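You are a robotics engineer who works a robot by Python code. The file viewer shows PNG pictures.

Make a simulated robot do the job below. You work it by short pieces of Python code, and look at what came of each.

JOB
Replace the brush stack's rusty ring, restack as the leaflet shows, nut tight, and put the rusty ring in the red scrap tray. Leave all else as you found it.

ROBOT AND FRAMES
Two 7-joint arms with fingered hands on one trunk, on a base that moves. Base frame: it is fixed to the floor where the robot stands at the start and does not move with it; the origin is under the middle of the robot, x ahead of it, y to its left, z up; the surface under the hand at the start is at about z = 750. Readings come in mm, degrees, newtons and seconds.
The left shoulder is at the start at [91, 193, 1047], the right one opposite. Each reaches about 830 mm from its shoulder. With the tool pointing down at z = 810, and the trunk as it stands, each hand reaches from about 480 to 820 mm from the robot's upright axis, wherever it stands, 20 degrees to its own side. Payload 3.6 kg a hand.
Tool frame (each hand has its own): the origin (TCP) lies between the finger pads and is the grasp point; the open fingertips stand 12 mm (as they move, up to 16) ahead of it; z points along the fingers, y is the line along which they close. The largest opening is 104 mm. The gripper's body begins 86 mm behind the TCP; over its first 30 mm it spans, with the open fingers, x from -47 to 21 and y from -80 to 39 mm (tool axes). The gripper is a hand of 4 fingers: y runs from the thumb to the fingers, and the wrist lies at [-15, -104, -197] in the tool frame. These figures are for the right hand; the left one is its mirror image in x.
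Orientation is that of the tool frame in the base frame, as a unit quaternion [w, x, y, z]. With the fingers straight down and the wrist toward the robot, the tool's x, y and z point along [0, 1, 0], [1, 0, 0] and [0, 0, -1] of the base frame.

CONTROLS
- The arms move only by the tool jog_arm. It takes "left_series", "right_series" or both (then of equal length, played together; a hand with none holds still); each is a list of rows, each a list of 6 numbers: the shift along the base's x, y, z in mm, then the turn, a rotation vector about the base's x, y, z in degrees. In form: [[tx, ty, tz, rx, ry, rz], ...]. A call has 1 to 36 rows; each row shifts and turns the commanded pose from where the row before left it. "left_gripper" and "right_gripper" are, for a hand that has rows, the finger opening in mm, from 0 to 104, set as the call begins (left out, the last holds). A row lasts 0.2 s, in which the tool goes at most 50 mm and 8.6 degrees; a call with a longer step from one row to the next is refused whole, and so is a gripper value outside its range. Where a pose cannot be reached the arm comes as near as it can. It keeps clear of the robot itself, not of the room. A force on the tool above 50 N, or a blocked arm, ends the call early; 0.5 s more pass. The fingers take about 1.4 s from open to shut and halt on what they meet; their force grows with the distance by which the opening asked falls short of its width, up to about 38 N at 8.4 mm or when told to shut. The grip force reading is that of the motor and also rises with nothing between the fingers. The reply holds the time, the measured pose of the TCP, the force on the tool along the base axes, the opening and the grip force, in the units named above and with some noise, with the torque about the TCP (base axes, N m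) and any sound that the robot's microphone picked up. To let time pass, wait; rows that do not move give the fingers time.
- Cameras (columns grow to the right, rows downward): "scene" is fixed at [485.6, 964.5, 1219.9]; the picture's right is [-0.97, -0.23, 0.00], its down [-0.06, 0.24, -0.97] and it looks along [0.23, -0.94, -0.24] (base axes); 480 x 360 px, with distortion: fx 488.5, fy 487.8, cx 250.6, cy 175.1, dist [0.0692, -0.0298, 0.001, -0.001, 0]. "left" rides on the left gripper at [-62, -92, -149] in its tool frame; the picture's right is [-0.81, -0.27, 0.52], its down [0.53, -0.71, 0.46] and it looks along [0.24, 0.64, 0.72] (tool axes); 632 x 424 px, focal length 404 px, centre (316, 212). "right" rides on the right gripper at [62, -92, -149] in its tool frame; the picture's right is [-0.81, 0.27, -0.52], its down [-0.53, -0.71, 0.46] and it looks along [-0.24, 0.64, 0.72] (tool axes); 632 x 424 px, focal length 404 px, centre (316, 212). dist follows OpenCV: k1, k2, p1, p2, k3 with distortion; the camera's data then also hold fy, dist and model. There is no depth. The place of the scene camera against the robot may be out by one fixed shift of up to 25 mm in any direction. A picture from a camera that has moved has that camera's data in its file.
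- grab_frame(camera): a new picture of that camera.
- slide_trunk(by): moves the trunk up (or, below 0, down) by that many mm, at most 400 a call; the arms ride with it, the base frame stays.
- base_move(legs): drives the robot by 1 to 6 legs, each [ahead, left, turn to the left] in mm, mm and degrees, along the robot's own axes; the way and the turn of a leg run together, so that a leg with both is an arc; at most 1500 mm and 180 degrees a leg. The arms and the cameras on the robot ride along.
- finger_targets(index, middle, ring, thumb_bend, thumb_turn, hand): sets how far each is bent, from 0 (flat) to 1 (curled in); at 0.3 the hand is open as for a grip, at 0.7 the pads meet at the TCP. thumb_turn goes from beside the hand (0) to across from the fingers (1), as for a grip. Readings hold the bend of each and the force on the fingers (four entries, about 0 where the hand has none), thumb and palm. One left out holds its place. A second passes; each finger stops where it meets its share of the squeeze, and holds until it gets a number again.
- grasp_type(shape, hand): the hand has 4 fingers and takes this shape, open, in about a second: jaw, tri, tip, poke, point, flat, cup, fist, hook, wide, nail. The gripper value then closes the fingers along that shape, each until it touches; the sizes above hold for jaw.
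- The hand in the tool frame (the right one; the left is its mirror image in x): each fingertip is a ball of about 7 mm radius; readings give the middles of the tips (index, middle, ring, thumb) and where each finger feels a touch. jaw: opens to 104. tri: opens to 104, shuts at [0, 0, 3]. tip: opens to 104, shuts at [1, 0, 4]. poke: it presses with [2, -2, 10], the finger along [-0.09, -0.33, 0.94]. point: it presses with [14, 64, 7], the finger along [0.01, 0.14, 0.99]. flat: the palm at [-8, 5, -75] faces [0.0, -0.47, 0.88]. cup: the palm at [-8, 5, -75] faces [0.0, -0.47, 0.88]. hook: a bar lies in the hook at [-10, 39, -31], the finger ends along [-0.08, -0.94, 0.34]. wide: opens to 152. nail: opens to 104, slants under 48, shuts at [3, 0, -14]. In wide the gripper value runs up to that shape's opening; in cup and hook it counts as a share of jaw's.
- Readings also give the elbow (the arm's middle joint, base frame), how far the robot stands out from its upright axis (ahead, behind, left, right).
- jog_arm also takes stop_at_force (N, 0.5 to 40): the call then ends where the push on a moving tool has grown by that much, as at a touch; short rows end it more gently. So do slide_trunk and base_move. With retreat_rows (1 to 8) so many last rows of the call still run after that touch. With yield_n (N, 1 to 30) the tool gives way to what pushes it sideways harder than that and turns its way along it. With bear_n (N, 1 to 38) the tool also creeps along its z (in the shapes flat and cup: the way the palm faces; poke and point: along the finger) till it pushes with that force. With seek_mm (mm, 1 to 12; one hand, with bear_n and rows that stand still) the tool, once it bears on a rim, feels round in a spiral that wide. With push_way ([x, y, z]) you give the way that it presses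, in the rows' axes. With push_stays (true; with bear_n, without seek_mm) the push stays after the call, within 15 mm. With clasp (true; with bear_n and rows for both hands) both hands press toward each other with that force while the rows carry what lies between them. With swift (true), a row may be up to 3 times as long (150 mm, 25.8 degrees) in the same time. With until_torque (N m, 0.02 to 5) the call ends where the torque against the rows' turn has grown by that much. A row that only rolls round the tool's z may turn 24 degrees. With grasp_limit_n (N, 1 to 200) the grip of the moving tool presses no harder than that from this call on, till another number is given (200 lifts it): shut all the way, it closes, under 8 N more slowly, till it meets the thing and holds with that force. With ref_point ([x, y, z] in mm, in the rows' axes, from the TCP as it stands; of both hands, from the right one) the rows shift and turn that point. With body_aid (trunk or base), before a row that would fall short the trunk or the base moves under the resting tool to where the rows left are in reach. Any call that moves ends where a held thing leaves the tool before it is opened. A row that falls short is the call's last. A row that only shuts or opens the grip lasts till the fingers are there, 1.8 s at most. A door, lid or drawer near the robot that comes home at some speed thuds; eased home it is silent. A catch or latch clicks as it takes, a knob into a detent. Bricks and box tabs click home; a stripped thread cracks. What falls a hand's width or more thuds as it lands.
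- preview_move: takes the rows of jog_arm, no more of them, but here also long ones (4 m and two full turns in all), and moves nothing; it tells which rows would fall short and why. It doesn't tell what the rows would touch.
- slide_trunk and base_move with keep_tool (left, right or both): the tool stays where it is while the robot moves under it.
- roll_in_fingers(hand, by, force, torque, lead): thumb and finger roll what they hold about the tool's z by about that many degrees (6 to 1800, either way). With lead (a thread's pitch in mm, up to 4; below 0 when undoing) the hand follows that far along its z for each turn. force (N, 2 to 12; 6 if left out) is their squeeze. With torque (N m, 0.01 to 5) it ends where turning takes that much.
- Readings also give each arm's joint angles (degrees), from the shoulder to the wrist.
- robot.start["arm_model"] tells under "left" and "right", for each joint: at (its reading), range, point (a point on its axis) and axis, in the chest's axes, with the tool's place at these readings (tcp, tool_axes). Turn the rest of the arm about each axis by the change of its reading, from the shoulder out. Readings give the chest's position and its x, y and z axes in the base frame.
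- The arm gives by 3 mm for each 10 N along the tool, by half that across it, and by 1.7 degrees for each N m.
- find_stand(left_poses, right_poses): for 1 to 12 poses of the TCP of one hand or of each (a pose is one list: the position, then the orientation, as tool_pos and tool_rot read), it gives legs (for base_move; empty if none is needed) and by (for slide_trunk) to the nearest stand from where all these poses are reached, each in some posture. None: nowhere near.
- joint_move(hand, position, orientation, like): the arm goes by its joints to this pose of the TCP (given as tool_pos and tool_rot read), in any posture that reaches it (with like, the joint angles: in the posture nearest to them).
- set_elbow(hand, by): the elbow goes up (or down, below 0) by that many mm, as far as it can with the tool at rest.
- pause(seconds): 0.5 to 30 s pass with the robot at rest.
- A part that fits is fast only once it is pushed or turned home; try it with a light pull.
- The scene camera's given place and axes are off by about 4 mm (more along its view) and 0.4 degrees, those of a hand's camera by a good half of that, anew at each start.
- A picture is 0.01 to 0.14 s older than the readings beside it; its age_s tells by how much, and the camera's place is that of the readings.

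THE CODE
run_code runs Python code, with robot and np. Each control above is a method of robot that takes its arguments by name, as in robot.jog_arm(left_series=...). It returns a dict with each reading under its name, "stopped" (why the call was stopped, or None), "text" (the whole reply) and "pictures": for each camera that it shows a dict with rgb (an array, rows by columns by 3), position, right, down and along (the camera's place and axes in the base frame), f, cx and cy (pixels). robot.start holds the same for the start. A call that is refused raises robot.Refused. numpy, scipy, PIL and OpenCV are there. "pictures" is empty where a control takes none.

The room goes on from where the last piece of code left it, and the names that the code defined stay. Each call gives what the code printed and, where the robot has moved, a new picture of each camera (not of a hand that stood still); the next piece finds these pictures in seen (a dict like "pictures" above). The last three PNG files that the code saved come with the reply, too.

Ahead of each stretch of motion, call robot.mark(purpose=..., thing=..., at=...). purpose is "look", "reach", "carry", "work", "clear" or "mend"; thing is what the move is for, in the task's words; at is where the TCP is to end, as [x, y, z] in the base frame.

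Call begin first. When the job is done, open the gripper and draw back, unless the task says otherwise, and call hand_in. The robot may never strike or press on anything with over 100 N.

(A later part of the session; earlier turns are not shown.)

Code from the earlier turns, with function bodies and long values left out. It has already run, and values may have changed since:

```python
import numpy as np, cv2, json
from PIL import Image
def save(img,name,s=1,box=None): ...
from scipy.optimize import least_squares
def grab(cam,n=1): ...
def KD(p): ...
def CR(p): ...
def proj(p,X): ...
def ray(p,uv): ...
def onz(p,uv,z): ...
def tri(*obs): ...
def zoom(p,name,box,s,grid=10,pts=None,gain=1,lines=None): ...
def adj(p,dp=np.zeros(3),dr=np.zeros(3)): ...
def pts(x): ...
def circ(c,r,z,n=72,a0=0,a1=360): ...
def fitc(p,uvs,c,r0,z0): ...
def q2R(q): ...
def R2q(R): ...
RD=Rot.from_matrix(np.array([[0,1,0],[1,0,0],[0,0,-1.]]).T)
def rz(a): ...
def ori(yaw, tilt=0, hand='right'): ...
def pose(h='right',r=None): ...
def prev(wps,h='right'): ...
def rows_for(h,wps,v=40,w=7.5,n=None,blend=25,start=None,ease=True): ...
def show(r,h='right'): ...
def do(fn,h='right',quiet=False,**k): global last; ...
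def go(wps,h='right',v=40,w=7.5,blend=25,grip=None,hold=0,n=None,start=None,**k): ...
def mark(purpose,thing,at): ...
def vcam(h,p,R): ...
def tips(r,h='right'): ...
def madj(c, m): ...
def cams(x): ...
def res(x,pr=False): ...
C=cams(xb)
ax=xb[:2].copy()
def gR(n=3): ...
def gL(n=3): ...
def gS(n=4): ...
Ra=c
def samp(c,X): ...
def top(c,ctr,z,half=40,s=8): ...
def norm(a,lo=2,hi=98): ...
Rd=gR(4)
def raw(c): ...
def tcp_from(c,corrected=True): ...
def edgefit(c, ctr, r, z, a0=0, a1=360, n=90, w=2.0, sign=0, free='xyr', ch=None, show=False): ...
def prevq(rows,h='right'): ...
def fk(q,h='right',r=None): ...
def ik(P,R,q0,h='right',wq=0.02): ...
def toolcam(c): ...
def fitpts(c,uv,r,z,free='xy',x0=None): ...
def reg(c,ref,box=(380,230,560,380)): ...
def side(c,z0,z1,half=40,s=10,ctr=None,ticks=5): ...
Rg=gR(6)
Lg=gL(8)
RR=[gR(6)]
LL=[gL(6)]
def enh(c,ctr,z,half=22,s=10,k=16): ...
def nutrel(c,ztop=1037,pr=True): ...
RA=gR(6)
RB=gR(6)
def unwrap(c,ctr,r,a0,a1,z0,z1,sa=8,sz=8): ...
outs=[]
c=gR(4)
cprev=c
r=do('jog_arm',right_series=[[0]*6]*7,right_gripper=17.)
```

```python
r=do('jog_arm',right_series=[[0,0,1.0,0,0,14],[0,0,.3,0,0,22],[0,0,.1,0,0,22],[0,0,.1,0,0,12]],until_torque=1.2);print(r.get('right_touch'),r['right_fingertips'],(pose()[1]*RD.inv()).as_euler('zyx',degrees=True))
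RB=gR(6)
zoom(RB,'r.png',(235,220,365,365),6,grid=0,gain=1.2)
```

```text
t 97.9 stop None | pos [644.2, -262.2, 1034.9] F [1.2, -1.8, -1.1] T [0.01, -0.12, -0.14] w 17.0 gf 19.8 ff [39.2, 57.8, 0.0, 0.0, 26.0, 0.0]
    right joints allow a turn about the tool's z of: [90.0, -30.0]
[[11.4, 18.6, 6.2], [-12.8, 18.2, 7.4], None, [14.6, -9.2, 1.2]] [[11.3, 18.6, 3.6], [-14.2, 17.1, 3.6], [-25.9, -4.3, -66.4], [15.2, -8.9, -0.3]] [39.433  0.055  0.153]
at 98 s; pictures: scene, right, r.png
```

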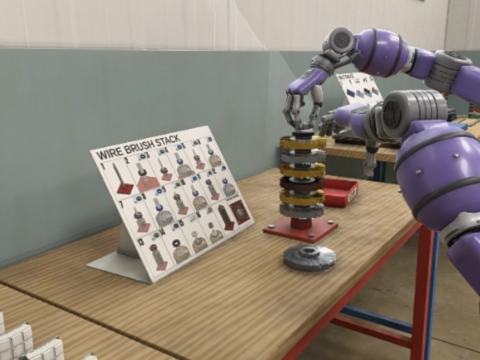

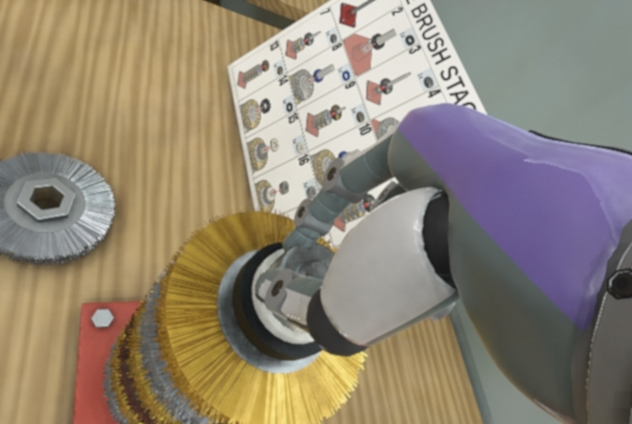

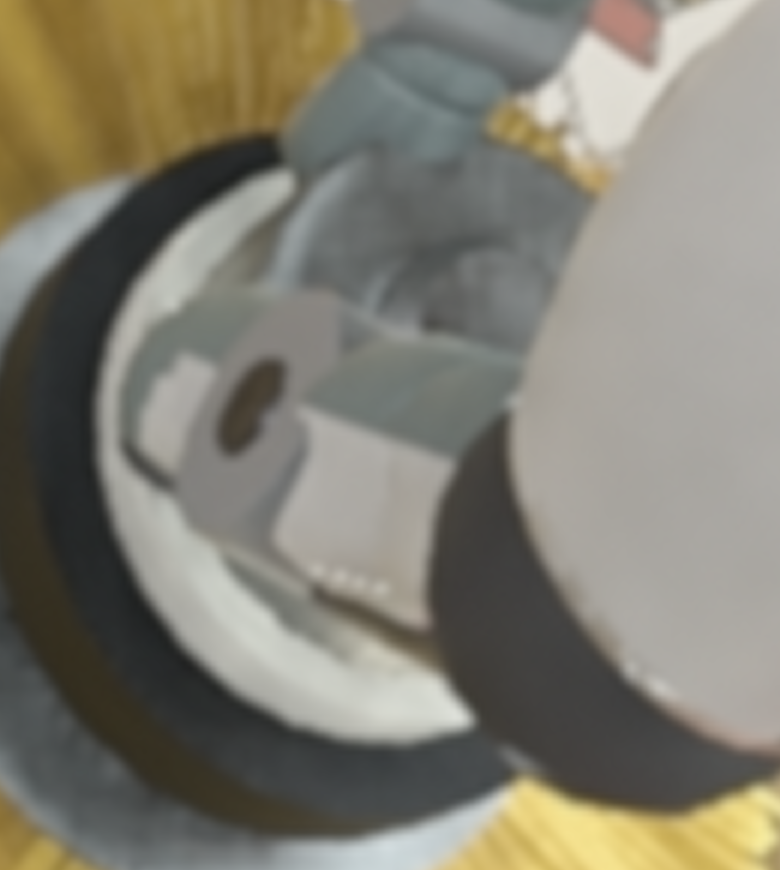

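```python
mark('mend','nut',[644,-260.5,1036])
r=do('jog_arm',right_series=[[0]*6]*3+[[0,0,0,0,0,-a] for a in (8,14,16,16,10,6)],right_gripper=54.);print(r['right_fingertips'])
c=gR(8);rel,uv=nutrel(c)
def knurl(lst):
    outs=[]
    for nm,c_ in lst:
        p_,R_=tcp_from(c_);a=(R_*RD.inv()).as_euler('zyx',degrees=True)[0]
        e,uv=edgefit(c_,ax+[2,0],19.7,1022.5,a0=a+80,a1=a+150,w=3,sign=1,free='x')
        e,uv=edgefit(c_,e[:2],19.7,1022.5,a0=a+80,a1=a+155,w=2,sign=1,free='xy')
        u=unwrap(c_,e[:2],19.7,50,200,1017,1039,9,7).mean(2)
        u=np.clip(128+(u-cv2.GaussianBlur(u,(0,0),25))*7,0,255).astype(np.uint8);u=np.ascontiguousarray(u);cv2.putText(u,nm,(5,20),0,.6,255,2);outs.append(u)
    Image.fromarray(np.vstack(outs)).save('r.png')
knurl([('Rg',Rg),('RA',RA),('prev',cprev),('now',c)])
Image.fromarray(np.hstack([zoom(c_,'s.png',(235,225,350,350),6,grid=0,gain=1.2) for c_ in (cprev,c)])).save('s.png')
Li=gL(6);q,W=reg(Li,C['L1']);Image.fromarray(np.hstack([side(reg(LL[0],C['L1'])[0],1000,1055,36,10),side(q,1000,1055,36,10)])).save('l.png')
```

```text
t 101.2 stop None | pos [643.7, -262.2, 1033.9] F [-0.4, 0.0, 0.3] T [0.03, 0.03, 0.02] w 53.9 gf 0.1 ff [0.0, 0.0, 0.0, 0.0, 0.0, 0.0]
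    right joints allow a turn about the tool's z of: [20.0, -100.0]
[[8.3, 34.2, 4.0], [-9.5, 34.2, 3.5], [-24.8, -7.0, -55.7], [-0.8, -34.5, 3.4]]
nut fit [ 645.177 -261.327 1037.      19.7      0.24 ] tcp [ 643.262 -262.773 1035.487] yaw -30.2 rel tool [ 2.216  0.918 -1.514]
at 101 s; pictures: scene, right, r.png, s.png, l.png
```

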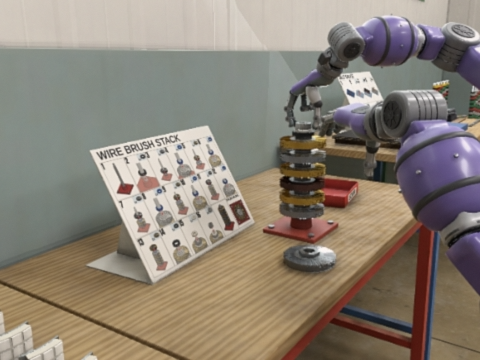

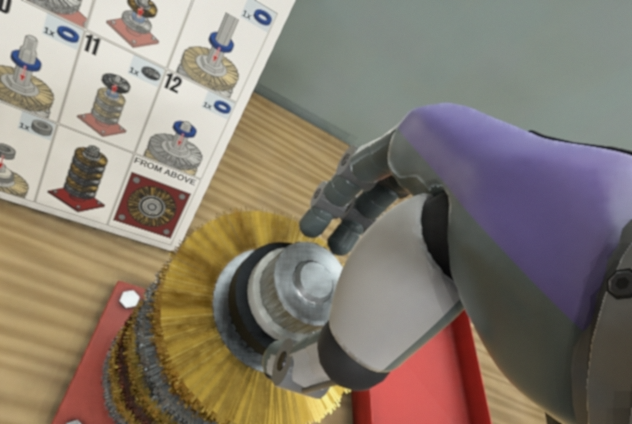

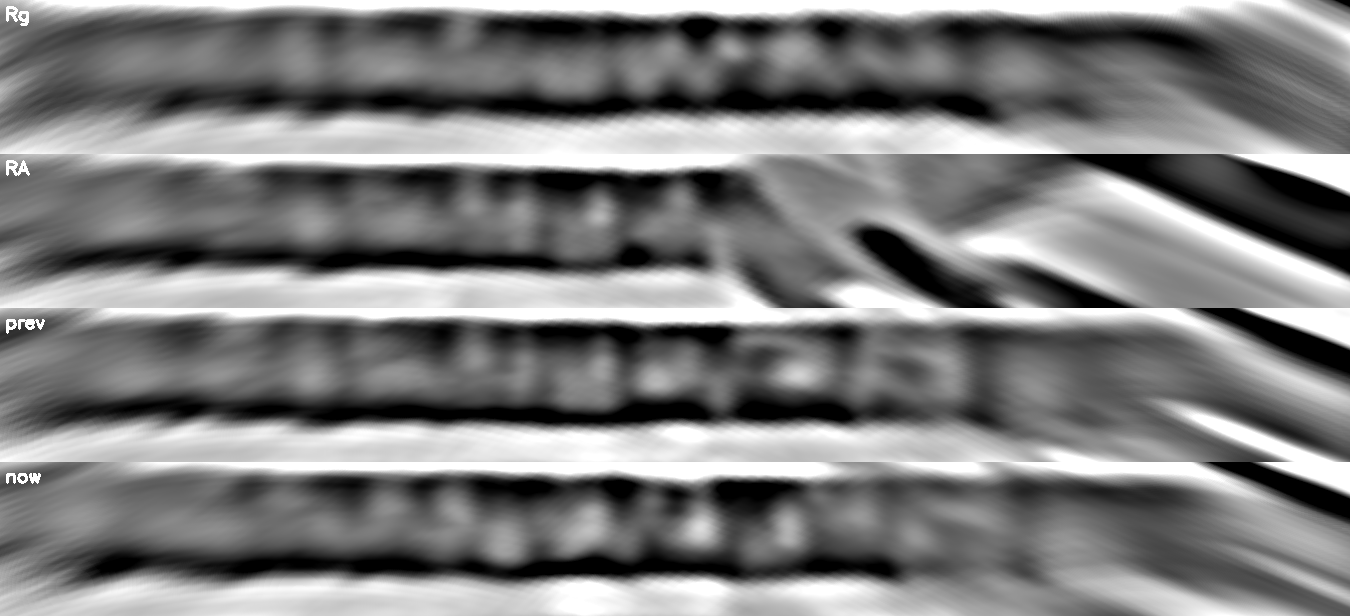

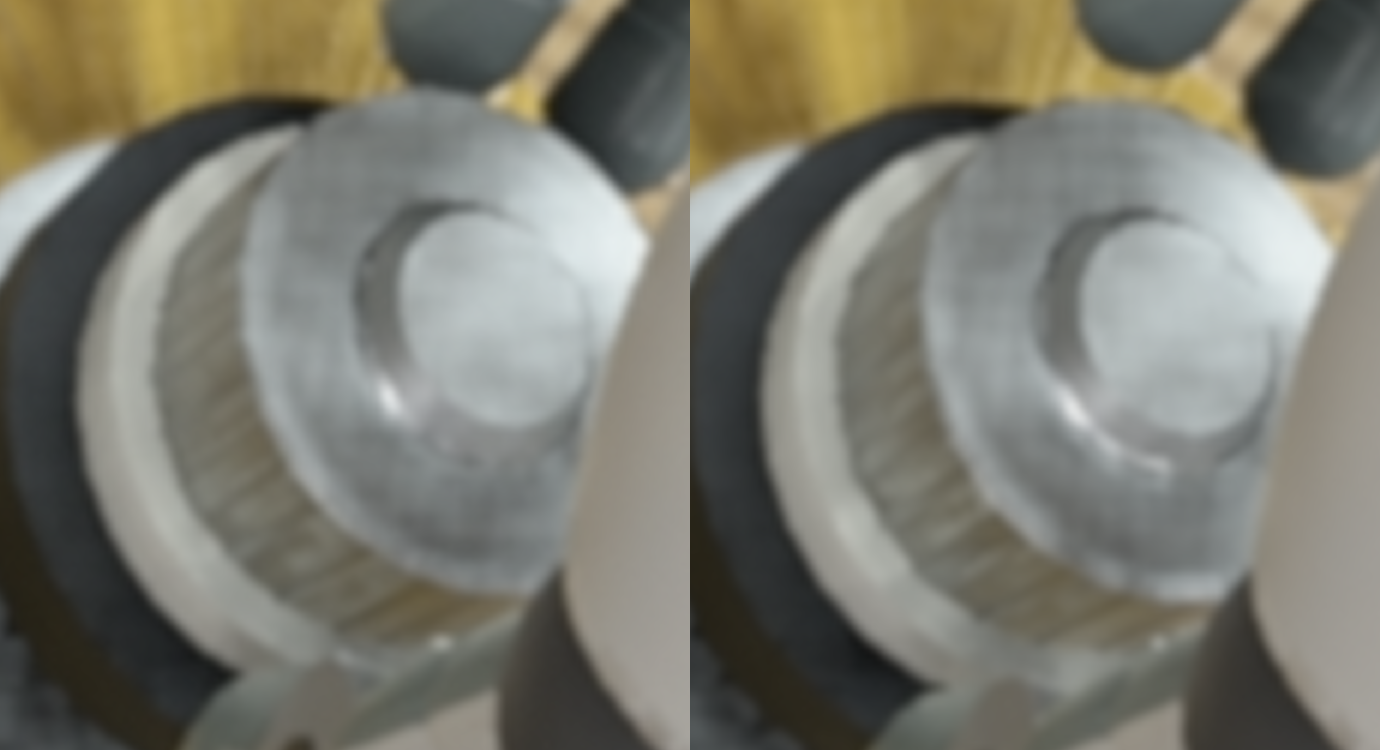

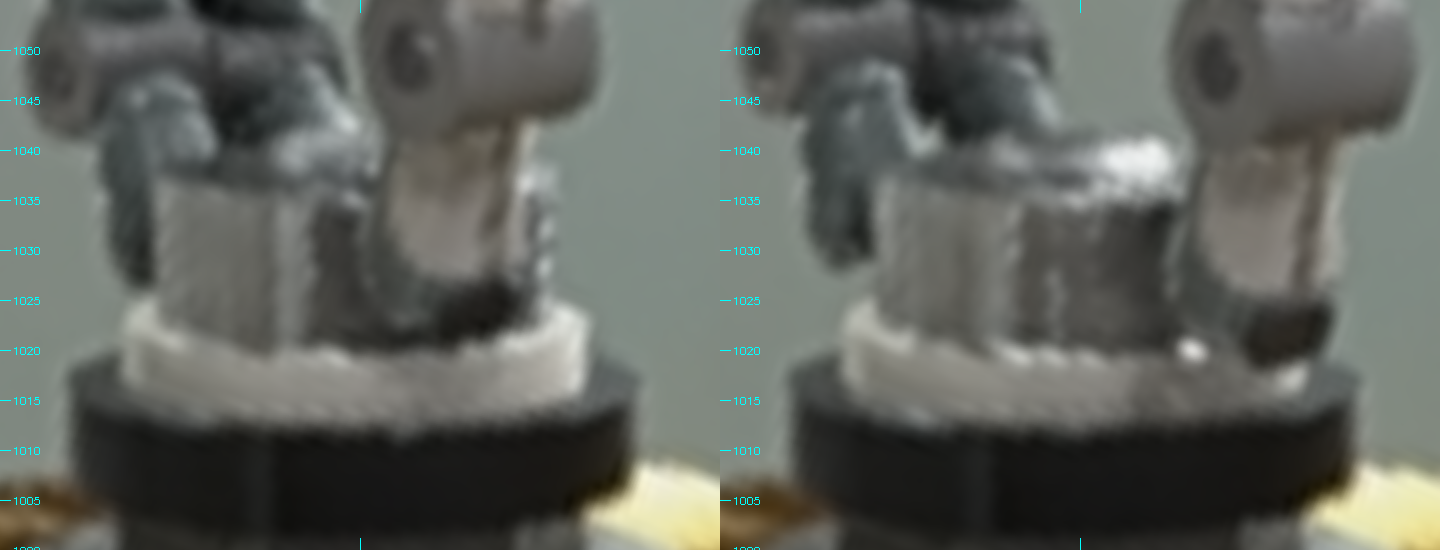

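```python
mark('work','nut',[644,-261,1036]);cprev=c
r=do('jog_arm',right_series=[[0.5,0.8,0.5,0,0,0]]+[[0]*6]*4,right_gripper=24.);print(r.get('right_touch'),r['right_fingertips'])
r=do('jog_arm',right_series=[[0,0,0.05,0,0,a] for a in (6,10,10,6)],until_torque=1.0);print(r.get('right_touch'),r['right_fingertips'])
```

```text
t 103.4 stop None | pos [643.8, -262.0, 1034.4] F [1.1, -1.8, 0.4] T [0.02, -0.04, -0.11] w 30.0 gf 29.8 ff [13.1, 13.7, 0.1, 0.0, 23.5, 0.0]
    right joints allow a turn about the tool's z of: [20.0, -100.0]
[[8.1, 19.5, 4.4], [-7.2, 18.6, 3.1], None, [-0.1, -17.5, 1.7]] [[10.4, 22.7, 3.9], [-9.1, 22.6, 2.4], [-24.7, -4.1, -65.8], [1.1, -23.5, 2.4]]
t 104.7 stop None | pos [644.5, -262.0, 1036.0] F [0.7, -3.6, -0.3] T [-0.03, -0.02, -0.27] w 29.4 gf 27.4 ff [11.1, 17.1, 0.2, 0.1, 25.3, 0.0]
    right joints allow a turn about the tool's z of: [50.0, -70.0]
[[7.2, 19.3, 4.1], [-7.9, 18.2, 4.0], None, [3.6, -18.1, 3.3]] [[10.7, 22.3, 4.2], [-9.8, 22.4, 3.6], [-24.7, -4.1, -65.8], [6.0, -21.7, 2.8]]
at 105 s; pictures: scene, right
```

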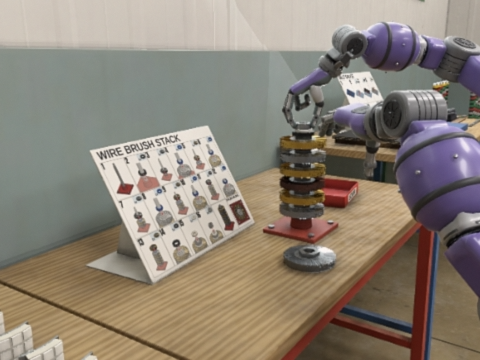

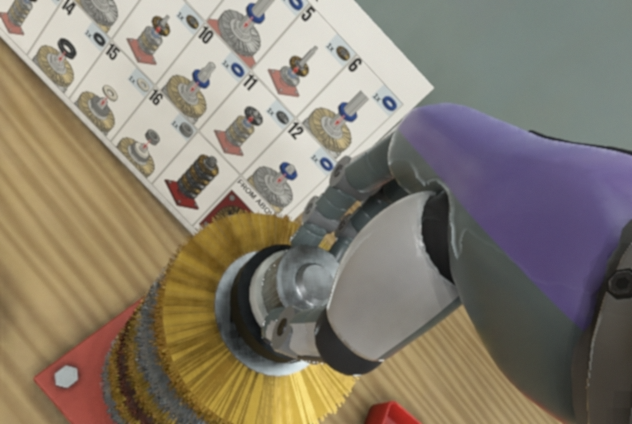

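```python
mark('work','nut',[644,-261,1038])
Rk=gR(6)
r=do('jog_arm',right_series=[[0,0,3,0,0,0],[0,0,3,0,0,0]]);print(r.get('right_touch'),r['right_fingertips'])
r=do('pause',seconds=1.0);print(r['right_mean force'],r.get('right_touch'),r['right_fingertips'])
Rl=gR(6)
Image.fromarray(np.hstack([zoom(c_,'s.png',(235,225,350,350),6,grid=0,gain=1.2) for c_ in (Rk,Rl)])).save('s.png')
```

```text
t 105.6 stop None | pos [643.5, -259.6, 1037.4] F [-0.3, 1.4, -10.6] T [-0.03, -0.09, -0.39] w 28.3 gf 20.5 ff [8.2, 15.4, 0.0, 0.0, 23.7, 0.1]
    right joints allow a turn about the tool's z of: [50.0, -60.0]
[[6.7, 18.5, 4.2], [-6.3, 18.9, 4.3], None, [1.9, -18.8, 3.6]] [[9.0, 20.9, 4.3], [-8.2, 22.8, 4.0], [-24.7, -4.1, -65.8], [4.6, -23.0, 3.0]]
t 106.6 stop None | pos [644.4, -260.3, 1037.9] F [-2.2, 0.6, -9.6] T [0.01, 0.07, -0.23] w 28.3 gf 19.7 ff [7.3, 10.6, 0.0, 0.0, 17.3, 0.0]
[-1.82, 1.86, -9.5] [[7.7, 18.1, 4.4], [-6.7, 18.5, 3.6], None, [-2.4, -17.8, 1.6]] [[10.0, 21.8, 4.1], [-8.2, 22.8, 4.0], [-24.7, -4.1, -65.8], [-3.4, -23.0, 2.6]]
at 107 s; pictures: scene, s.png
```

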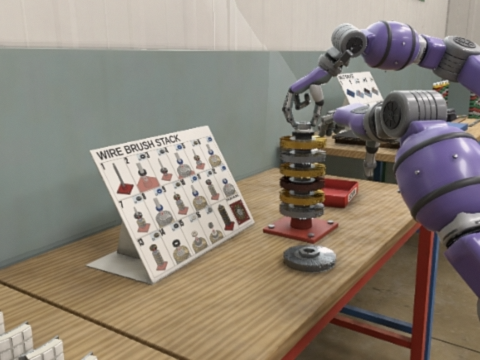

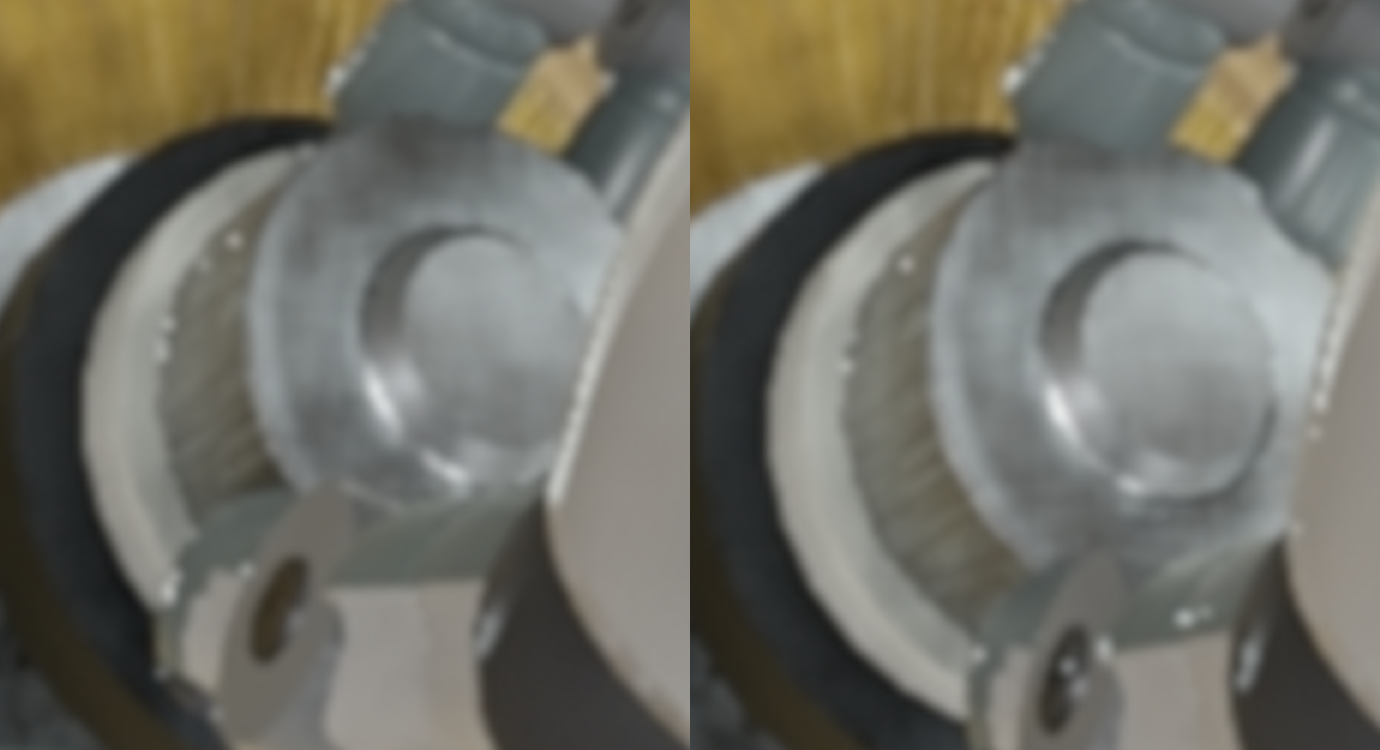

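```python
mark('work','nut',[644,-261,1035])
r=do('jog_arm',right_series=[[0,0,-3.5,0,0,0],[0,0,-3.5,0,0,0]]+[[0]*6]*3,right_gripper=17.);print(r.get('right_touch'),r['right_fingertips'])
for k in range(3):
    r=do('jog_arm',right_series=[[0,0,0.05,0,0,a] for a in (8,8)],until_torque=1.0);print(r.get('right_touch'),r['right_fingertips'])
    if r['right_fingertips'][3][0]>9 or np.hypot(*r['right_force'][:2])>12: break
```

```text
t 108.1 stop None | pos [643.8, -260.6, 1038.7] F [-0.7, -1.3, 3.3] T [-0.02, 0.03, -0.06] w 22.9 gf 29.1 ff [22.0, 23.8, 0.0, 0.0, 32.8, 0.0]
    right joints allow a turn about the tool's z of: [50.0, -60.0]
[[8.3, 16.5, 4.2], [-6.8, 17.7, 4.6], None, [-2.5, -18.8, 3.1]] [[10.1, 19.8, 4.1], [-9.0, 22.5, 4.7], [-24.7, -4.1, -65.8], [-1.8, -22.3, 2.5]]
t 109.0 stop None | pos [646.1, -264.0, 1038.5] F [1.0, -6.3, 2.9] T [-0.03, 0.05, -0.43] w 24.3 gf 32.4 ff [18.7, 24.3, 0.1, 0.1, 33.1, 0.0]
    right joints allow a turn about the tool's z of: [70.0, -50.0]
[[8.3, 16.9, 4.5], [-7.1, 16.8, 3.5], None, [3.9, -19.4, 2.6]] [[9.3, 20.7, 4.3], [-10.5, 20.8, 4.4], [-24.7, -4.1, -65.8], [5.7, -22.9, 3.0]]
t 109.9 stop None | pos [645.3, -261.2, 1037.9] F [1.5, -1.6, 2.3] T [-0.01, 0.04, -0.5] w 24.2 gf 32.0 ff [17.0, 17.3, 0.0, 0.1, 35.2, 0.1]
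    right joints allow a turn about the tool's z of: [80.0, -30.0]
[[6.7, 17.5, 4.2], [-8.6, 16.9, 3.6], None, [7.0, -20.3, 2.7]] [[7.8, 20.6, 3.8], [-8.3, 19.9, 3.9], [-24.7, -4.1, -65.8], [9.0, -22.9, 2.4]]
t 110.8 stop None | pos [640.9, -253.4, 1038.3] F [-10.3, 8.4, 0.6] T [0.0, 0.02, -0.4] w 23.0 gf 28.4 ff [10.1, 18.5, 0.1, 0.0, 34.1, 0.0]
    right joints allow a turn about the tool's z of: [100.0, -20.0]
[[5.1, 12.6, 3.8], [-5.9, 17.5, 4.0], None, [3.0, -19.5, 2.8]] [[7.9, 15.2, 3.3], [-7.7, 22.4, 3.7], [-24.7, -4.1, -65.8], [4.9, -22.1, 2.8]]
at 111 s; pictures: scene, right
```

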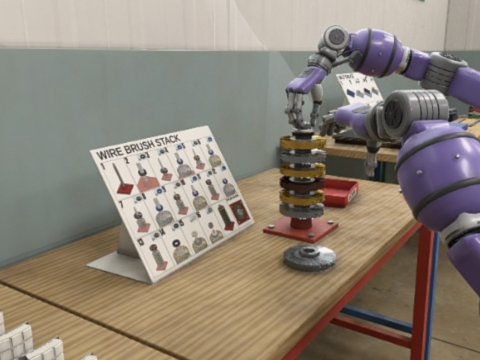

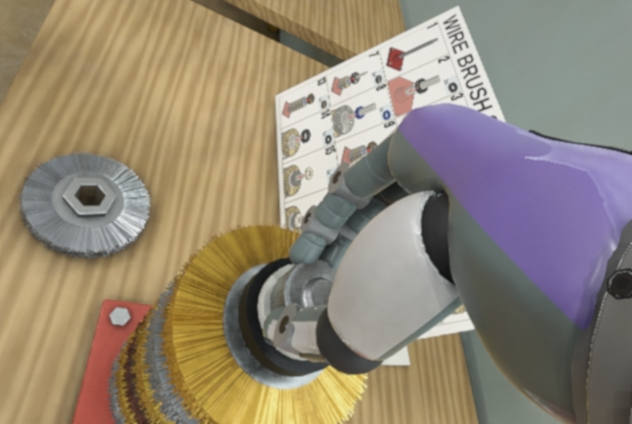

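```python
mark('work','nut',[644,-261,1035])
RS=[gR(6)]
for k in range(5):
    r=do('jog_arm',right_series=[[0,0,-0.3,0,0,-a] for a in (6,6)],until_torque=0.9);print(r.get('right_touch'),r['right_fingertips'],round((pose()[1]*RD.inv()).as_euler('zyx',degrees=True)[0],1))
    RS.append(gR(6))
    if r['right_ft_torque'][2]>0.42 or r['stopped'] or np.hypot(*r['right_force'][:2])>16: break
```

```text
t 111.7 stop None | pos [640.4, -253.1, 1037.4] F [-11.9, 11.4, 3.0] T [0.07, -0.01, 0.2] w 22.4 gf 26.5 ff [10.8, 14.9, 0.1, 0.0, 24.6, 0.1]
    right joints allow a turn about the tool's z of: [90.0, -30.0]
[[6.5, 10.8, 3.1], [-6.8, 18.4, 5.0], None, [0.9, -16.4, 1.8]] [[8.5, 13.7, 3.1], [-7.0, 22.1, 3.6], [-24.7, -4.1, -65.8], [1.6, -19.0, 2.3]] 38.2
at 112 s; pictures: scene, right
```

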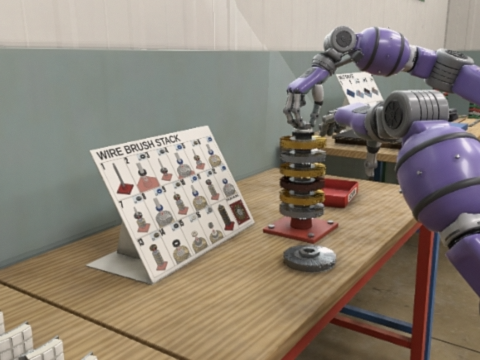

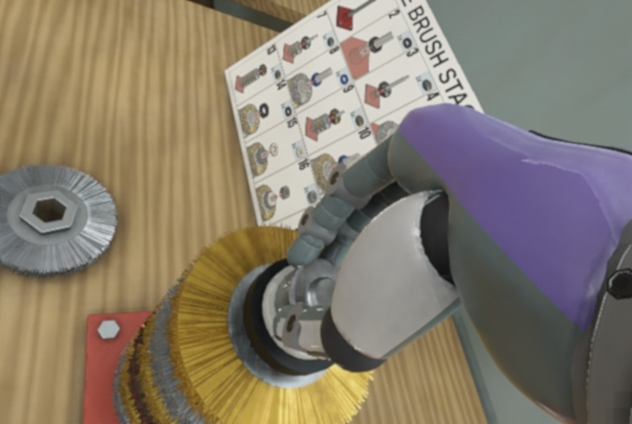

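```python
mark('mend','nut',[644,-261,1035])
r=do('jog_arm',right_series=[[0]*6]*3,right_gripper=52.);print(r['right_fingertips'])
c=gR(8);rel,uv=nutrel(c);cprev=c
zoom(c,'s.png',(235,225,350,350),6,grid=0,gain=1.2,pts=uv)
Li=gL(6);q,W=reg(Li,C['L1']);Image.fromarray(np.hstack([side(C['L1'],1000,1055,36,10),side(q,1000,1055,36,10)])).save('l.png')
```

```text
t 115.4 stop None | pos [639.1, -251.5, 1038.6] F [0.2, -0.8, -0.4] T [0.0, 0.01, -0.01] w 52.2 gf 0.1 ff [0.1, 0.0, 0.0, 0.0, 0.0, 0.1]
    right joints allow a turn about the tool's z of: [90.0, -30.0]
[[8.0, 32.5, 3.6], [-9.1, 33.5, 4.3], [-25.1, -6.7, -54.6], [-0.8, -34.9, 3.4]]
nut fit [ 636.174 -256.318 1037.      19.7      0.289] tcp [ 639.295 -251.922 1038.605] yaw 37.7 rel tool [-1.582 -5.147  1.625]
at 115 s; pictures: scene, right, s.png, l.png
```

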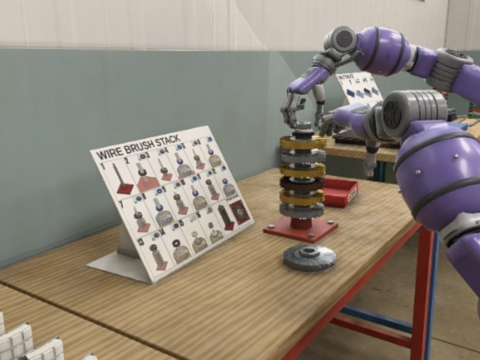

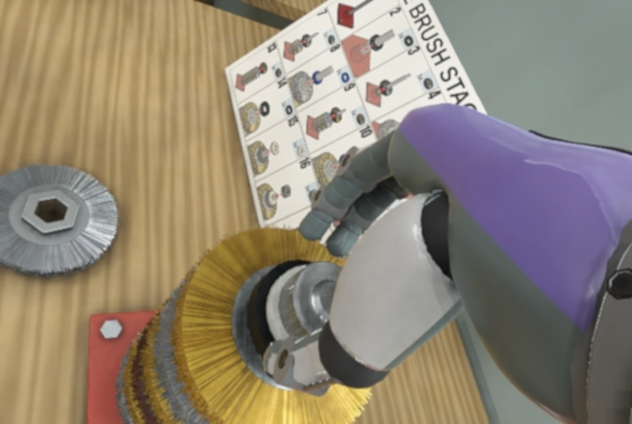

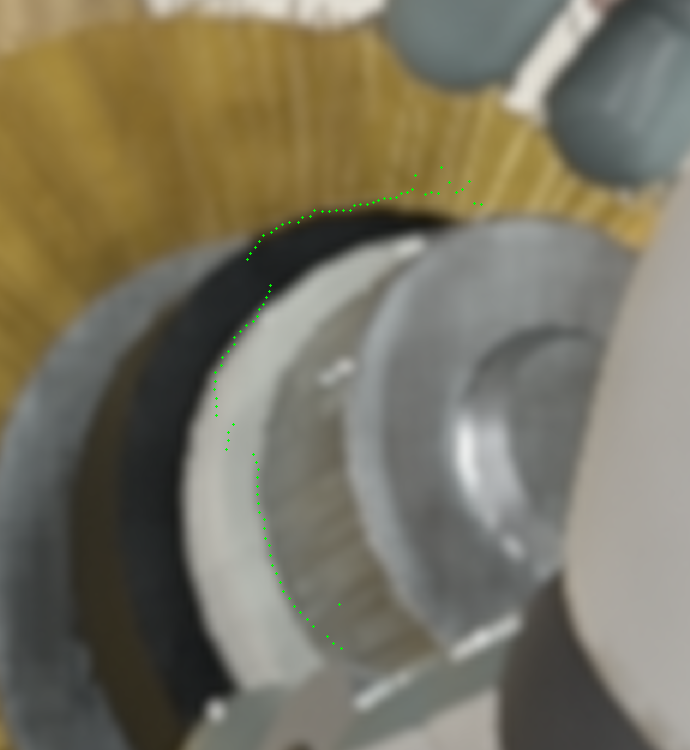

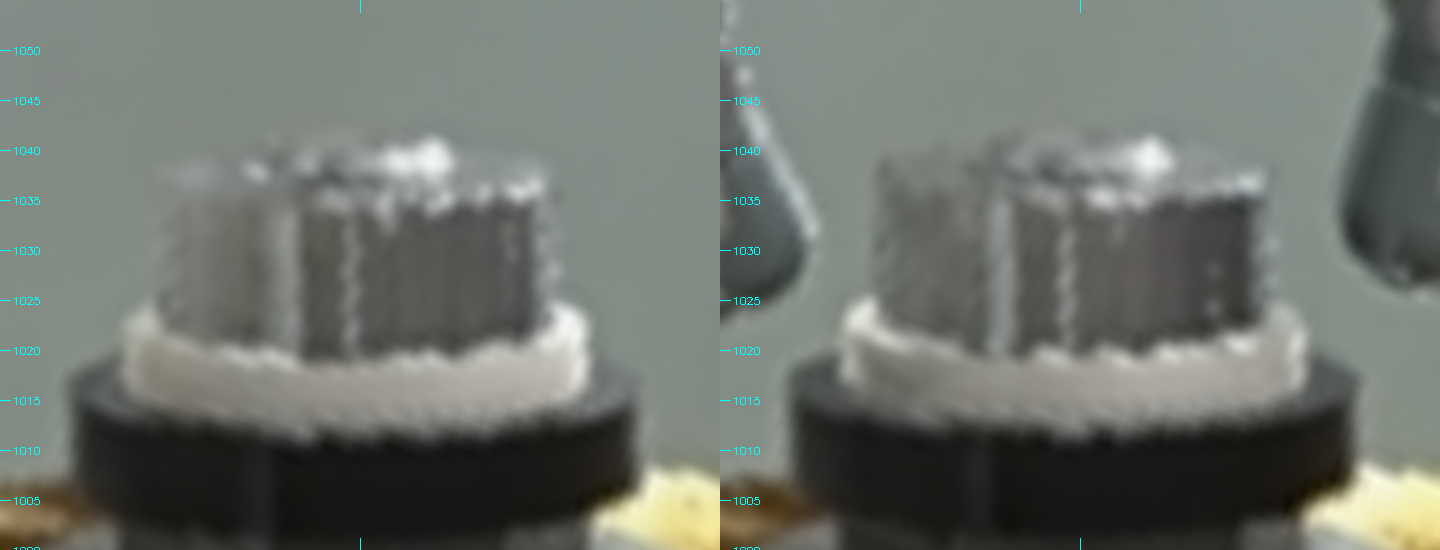

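```python
def nutrel(c,dz=0,pr=True):
    p,R=tcp_from(c);a=(R*RD.inv()).as_euler('zyx',degrees=True)[0]
    e,uv=edgefit(c,ax+[2,-.5],19.7,1022.5+dz,a0=a+80,a1=a+145,w=3,sign=1,free='xy')
    e2,uv2=edgefit(c,e[:2],19.7,1036.6+dz,a0=a+0,a1=a+45,w=1.5,free='x')
    def f(u):
        q=np.vstack([onz(c,uv,1022.5+dz),onz(c,uv2,1036.6+dz)]);return np.hypot(q[:,0]-u[0],q[:,1]-u[1])-19.7
    s=least_squares(f,e[:2],loss='cauchy',f_scale=.25);ctr=np.r_[s.x,1036.6+dz]
    if pr: print('nut',ctr,'tcp',p,'yaw',round(a,1),'rel tool',R.inv().apply(ctr-p))
    return ctr-p,np.vstack([uv,uv2])
rel,uv=nutrel(c)
mark('mend','nut',[644,-260.5,1034.8])
d=np.r_[rel[:2],-3.8]
r=do('jog_arm',right_series=[list(map(float,np.r_[d*f,0,0,0])) for f in (.3,.45,.25)],right_gripper=52.)
c=gR(6);rel,uv=nutrel(c);cprev=c
zoom(c,'s.png',(235,225,350,350),6,grid=0,gain=1.2,pts=uv)
```

```text
nut [ 644.514 -261.145 1036.6  ] tcp [ 639.295 -251.922 1038.605] yaw 37.7 rel tool [-10.501  -1.492   1.952]
t 116.4 stop None | pos [649.6, -270.1, 1031.3] F [0.4, 0.0, 0.3] T [0.0, 0.03, 0.01] w 52.2 gf 0.0 ff [0.0, 0.1, 0.1, 0.0, 0.0, 0.1]
    right joints allow a turn about the tool's z of: [90.0, -30.0]
nut [ 644.646 -260.692 1036.6  ] tcp [ 650.04  -269.919 1031.826] yaw 37.7 rel tool [10.628  1.358 -4.714]
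at 116 s; pictures: scene, right, s.png
```

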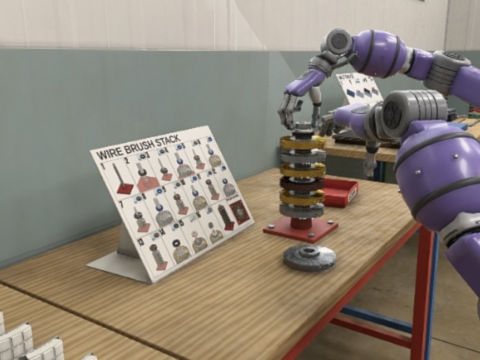

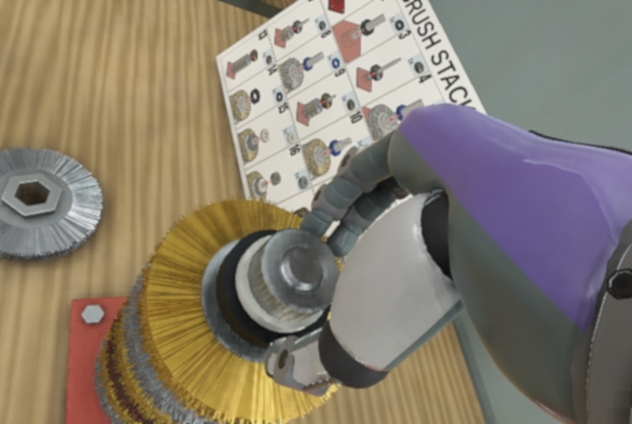

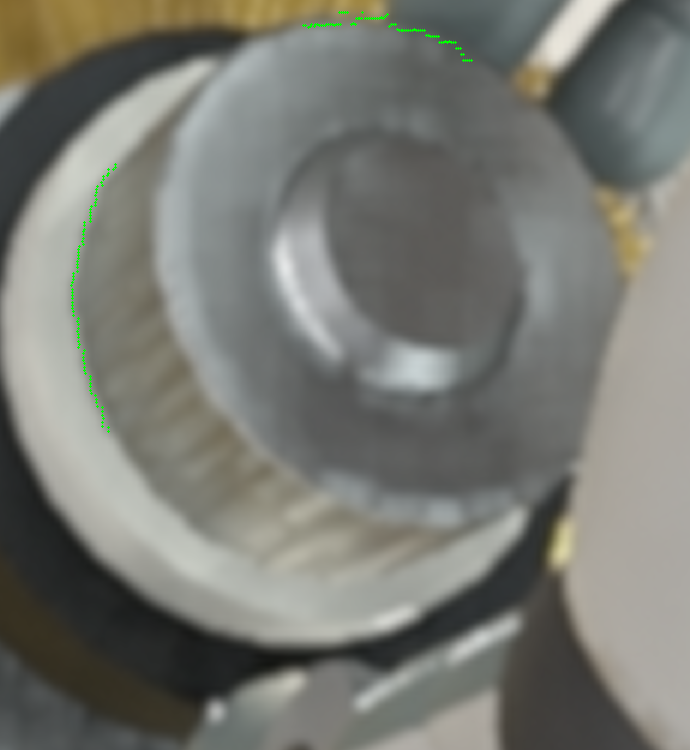

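```python
mark('mend','nut',[644,-260.5,1034.8])
d=np.r_[rel[:2],3.0]
r=do('jog_arm',right_series=[list(map(float,np.r_[d*f,0,0,0])) for f in (.3,.45,.25)],right_gripper=52.)
c=gR(6);rel,uv=nutrel(c);cprev=c
if np.linalg.norm(rel[:2])<2:
    mark('work','nut',[644,-260.5,1034.8])
    r=do('jog_arm',right_series=[[0]*6]*6,right_gripper=17.);print(r.get('right_touch'),r['right_fingertips'])
    for k in range(4):
        r=do('jog_arm',right_series=[[0,0,0,0,0,-a] for a in (4,4)],until_torque=0.45);print(r.get('right_touch'),r['right_fingertips'],round((pose()[1]*RD.inv()).as_euler('zyx',degrees=True)[0],1))
        if r['right_ft_torque'][2]>0.4 or r['stopped'] or np.hypot(*r['right_force'][:2])>14: break
```

```text
t 117.2 stop None | pos [644.9, -260.3, 1034.2] F [1.0, 0.5, -0.1] T [0.0, -0.04, 0.02] w 52.2 gf 0.0 ff [0.0, 0.1, 0.0, 0.0, 0.1, 0.1]
    right joints allow a turn about the tool's z of: [90.0, -30.0]
nut [ 643.686 -260.99  1036.6  ] tcp [ 644.743 -260.714 1033.482] yaw 37.7 rel tool [ 0.44  -1.021 -3.111]
t 119.5 stop None | pos [643.5, -259.5, 1035.3] F [-1.9, 2.7, -0.1] T [0.05, 0.0, 0.19] w 24.6 gf 34.5 ff [19.2, 20.3, 0.0, 0.0, 35.1, 0.1]
    right joints allow a turn about the tool's z of: [90.0, -30.0]
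[[6.4, 17.3, 3.9], [-7.6, 18.5, 3.1], None, [-1.2, -18.7, 3.0]] [[8.6, 20.2, 3.9], [-7.2, 22.9, 4.4], [-24.9, -4.0, -65.7], [-1.4, -23.1, 2.9]]
t 120.3 stop None | pos [643.0, -257.9, 1034.4] F [-3.5, 4.6, 0.4] T [0.08, -0.07, 0.4] w 25.2 gf 36.2 ff [20.7, 18.3, 0.0, 0.0, 34.9, 0.1]
    right joints allow a turn about the tool's z of: [80.0, -40.0]
[[5.9, 16.9, 3.3], [-8.5, 19.9, 3.5], None, [-4.0, -19.3, 2.3]] [[8.3, 19.7, 5.0], [-10.1, 22.9, 4.4], [-24.9, -4.0, -65.7], [-4.7, -22.8, 2.5]] 30.7
t 121.2 stop None | pos [643.4, -258.4, 1034.4] F [1.2, 3.5, -0.1] T [0.08, -0.06, 0.47] w 23.8 gf 32.8 ff [30.2, 21.8, 0.0, 0.1, 34.8, 0.0]
    right joints allow a turn about the tool's z of: [70.0, -50.0]
[[8.6, 17.0, 3.9], [-8.4, 18.8, 4.0], None, [-4.7, -18.6, 1.9]] [[9.8, 19.3, 4.1], [-10.1, 22.9, 4.4], [-24.9, -4.0, -65.7], [-6.0, -23.9, 1.4]] 23.2
at 121 s; pictures: scene, right
```

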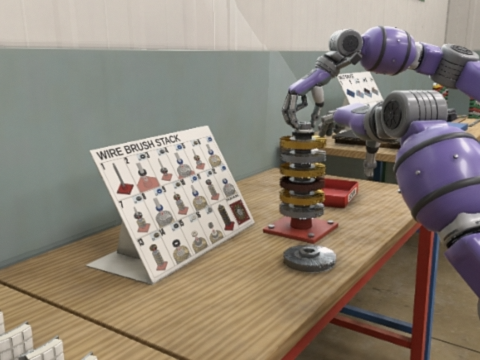

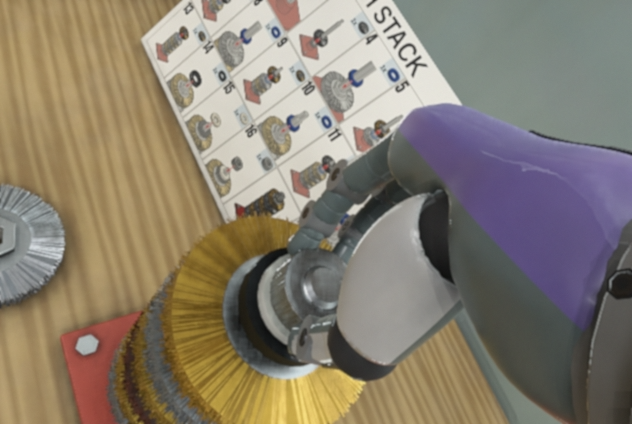

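```python
Lj=gL(10)
ims=[side(reg(c_,C['L1'])[0],1012,1046,26,13) for c_ in (C['L1'],Lg,Li,Lj)]
Image.fromarray(np.vstack([np.hstack(ims[:2]),np.hstack(ims[2:])])).save('l.png')
cn=gR(10)
outs=[]
for nm,c_ in (('115',RS[0]),('before',cprev),('now',cn)):
    p_,R_=tcp_from(c_);a=(R_*RD.inv()).as_euler('zyx',degrees=True)[0]
    rel_,_=nutrel(c_);e=p_+rel_
    u=unwrap(c_,e[:2],19.7,100,250,1017,1039,9,9).mean(2)
    u=np.clip(128+(u-cv2.GaussianBlur(u,(0,0),25))*7,0,255).astype(np.uint8);u=np.ascontiguousarray(u);cv2.putText(u,nm,(5,20),0,.6,255,2);outs.append(u)
Image.fromarray(np.vstack(outs)).save('r.png')
```

```text
nut [ 643.296 -262.105 1036.6  ] tcp [ 641.086 -255.346 1037.386] yaw 49.5 rel tool [-6.07  -3.706  0.78 ]
nut [ 643.686 -260.99  1036.6  ] tcp [ 644.743 -260.714 1033.482] yaw 37.7 rel tool [ 0.44  -1.021 -3.111]
nut [ 646.464 -260.37  1036.6  ] tcp [ 644.614 -257.876 1034.964] yaw 23.2 rel tool [-3.014  0.724 -1.647]
at 121 s; pictures: l.png, r.png
```

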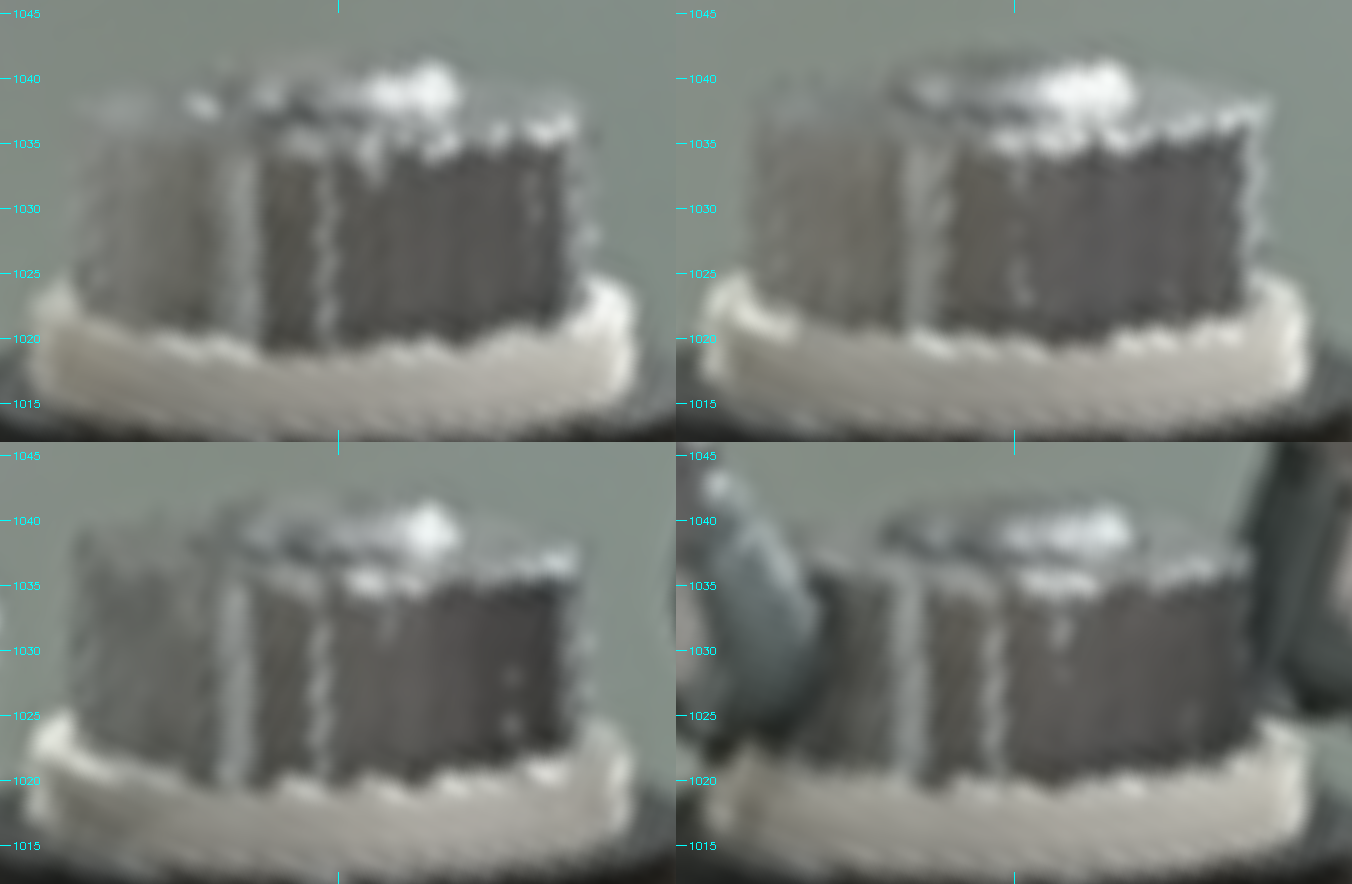

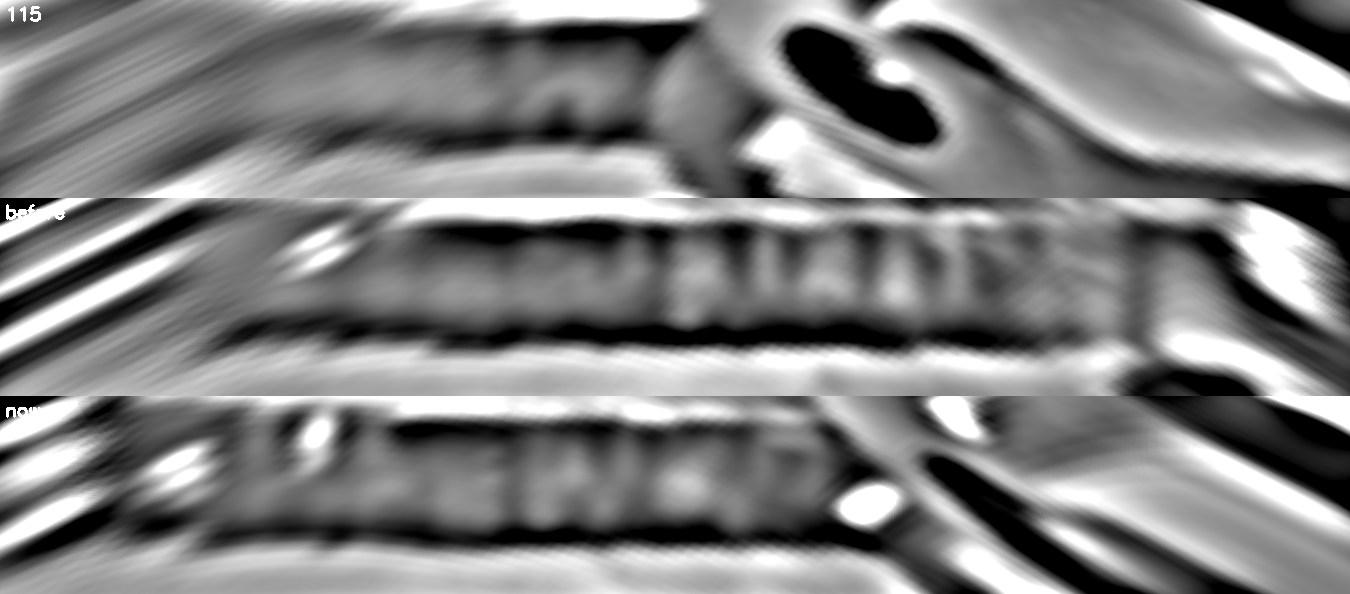

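```python
mark('mend','nut',[642.5,-264,1034.8])
R_=ori(-30);off=-4.0*R_.apply([1,0,0])
r=do('jog_arm',right_series=[[0]*6]*2+[[float(off[0]*f),float(off[1]*f),0,0,0,-52*f] for f in (.15,.25,.3,.2,.1)],right_gripper=52.)
c=gR(6);rel,uv=nutrel(c);cprev=c
def ctr3(r):
    T=np.array(r['right_fingertips'])[[0,1,3],:2]
    s=least_squares(lambda u:np.linalg.norm(T-u[:2],axis=1)-u[2],[0,0,23.]);return s.x
def yaw_(r=None): return (pose('right',r)[1]*RD.inv()).as_euler('zyx',degrees=True)[0]
def rep(r):
    p,R=pose('right',r);print('   tips',[t[:3] for t in np.array(r['right_fingertips'])[[0,1,3]].tolist()],'ctr',ctr3(r).round(1),'Ftool',R.inv().apply(r['right_force']).round(1),'yaw',round(yaw_(r),1))
```

```text
t 124.1 stop None | pos [641.2, -263.4, 1034.0] F [1.0, -0.5, -0.1] T [0.01, 0.03, 0.0] w 52.0 gf 0.1 ff [0.0, 0.1, 0.0, 0.0, 0.1, 0.0]
    right joints allow a turn about the tool's z of: [20.0, -100.0]
nut [ 644.406 -259.101 1036.6  ] tcp [ 640.657 -262.608 1034.573] yaw -30.1 rel tool [ 4.917  1.473 -2.031]
at 124 s; pictures: scene, right
```

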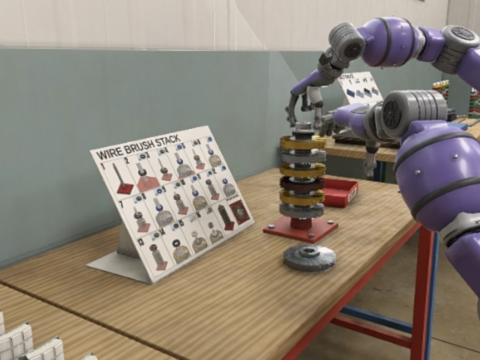

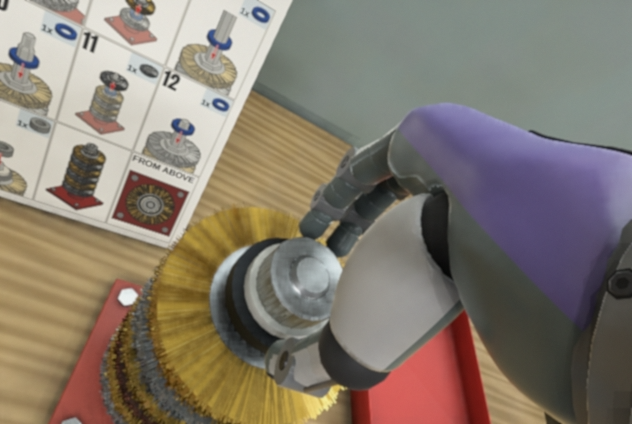

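```python
mark('work','nut',[644,-262,1034.8])
r=do('jog_arm',right_series=[[0]*6]*7,right_gripper=14.);rep(r)
state=dict(yaw=-30.,off=np.array([4.9,1.0]))   # commanded: nut centre in tool xy
def turnstep(angs,push=0.,dz=0.,**k):
    rows=[]
    for a in angs:
        R0_=ori(state['yaw']);o0=R0_.apply(np.r_[state['off'],0])
        state['yaw']+=a;state['off']=state['off']-[push/len(angs),0]
        o1=ori(state['yaw']).apply(np.r_[state['off'],0]);d=o0-o1
        rows.append([float(d[0]),float(d[1]),dz/len(angs),0,0,float(a)])
    return do('jog_arm',right_series=rows,**k)
for k in range(2):
    r=turnstep([5,5],push=2.);rep(r)
```

```text
t 126.3 stop None | pos [641.1, -264.8, 1034.5] F [-0.6, -2.1, -0.2] T [-0.02, -0.06, -0.08] w 25.2 gf 38.1 ff [20.7, 16.0, 0.0, 0.1, 33.8, 0.0]
    right joints allow a turn about the tool's z of: [20.0, -100.0]
   tips [[9.3, 23.5, 3.3], [-10.0, 20.5, 3.4], [-0.2, -21.0, 1.7]] ctr [ 2.8  1.6 22.8] Ftool [-2.1  0.5  0.2] yaw -30.4
t 127.1 stop None | pos [641.1, -266.1, 1034.2] F [-4.2, -8.3, 0.3] T [-0.01, 0.02, -0.4] w 24.9 gf 38.1 ff [22.3, 18.1, 0.0, 0.1, 36.1, 0.1]
    right joints allow a turn about the tool's z of: [30.0, -90.0]
   tips [[8.3, 24.9, 4.4], [-11.9, 17.6, 2.7], [4.3, -21.8, 2.0]] ctr [ 5.3  1.6 23.5] Ftool [-9.3 -0.9 -0.3] yaw -21.2
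t 128.0 stop None | pos [650.4, -267.9, 1033.2] F [14.1, -12.8, 0.7] T [-0.01, 0.03, -0.19] w 19.3 gf 34.1 ff [14.1, 0.0, 0.0, 0.1, 0.1, 0.0]
    right joints allow a turn about the tool's z of: [40.0, -80.0]
   tips [[8.6, 15.2, 1.9], [-7.8, 14.2, 2.5], [-8.8, 11.3, -11.7]] ctr [0.7 9.6 9.7] Ftool [-9.8 16.3 -0.7] yaw -11.3
at 128 s; pictures: scene, right
```

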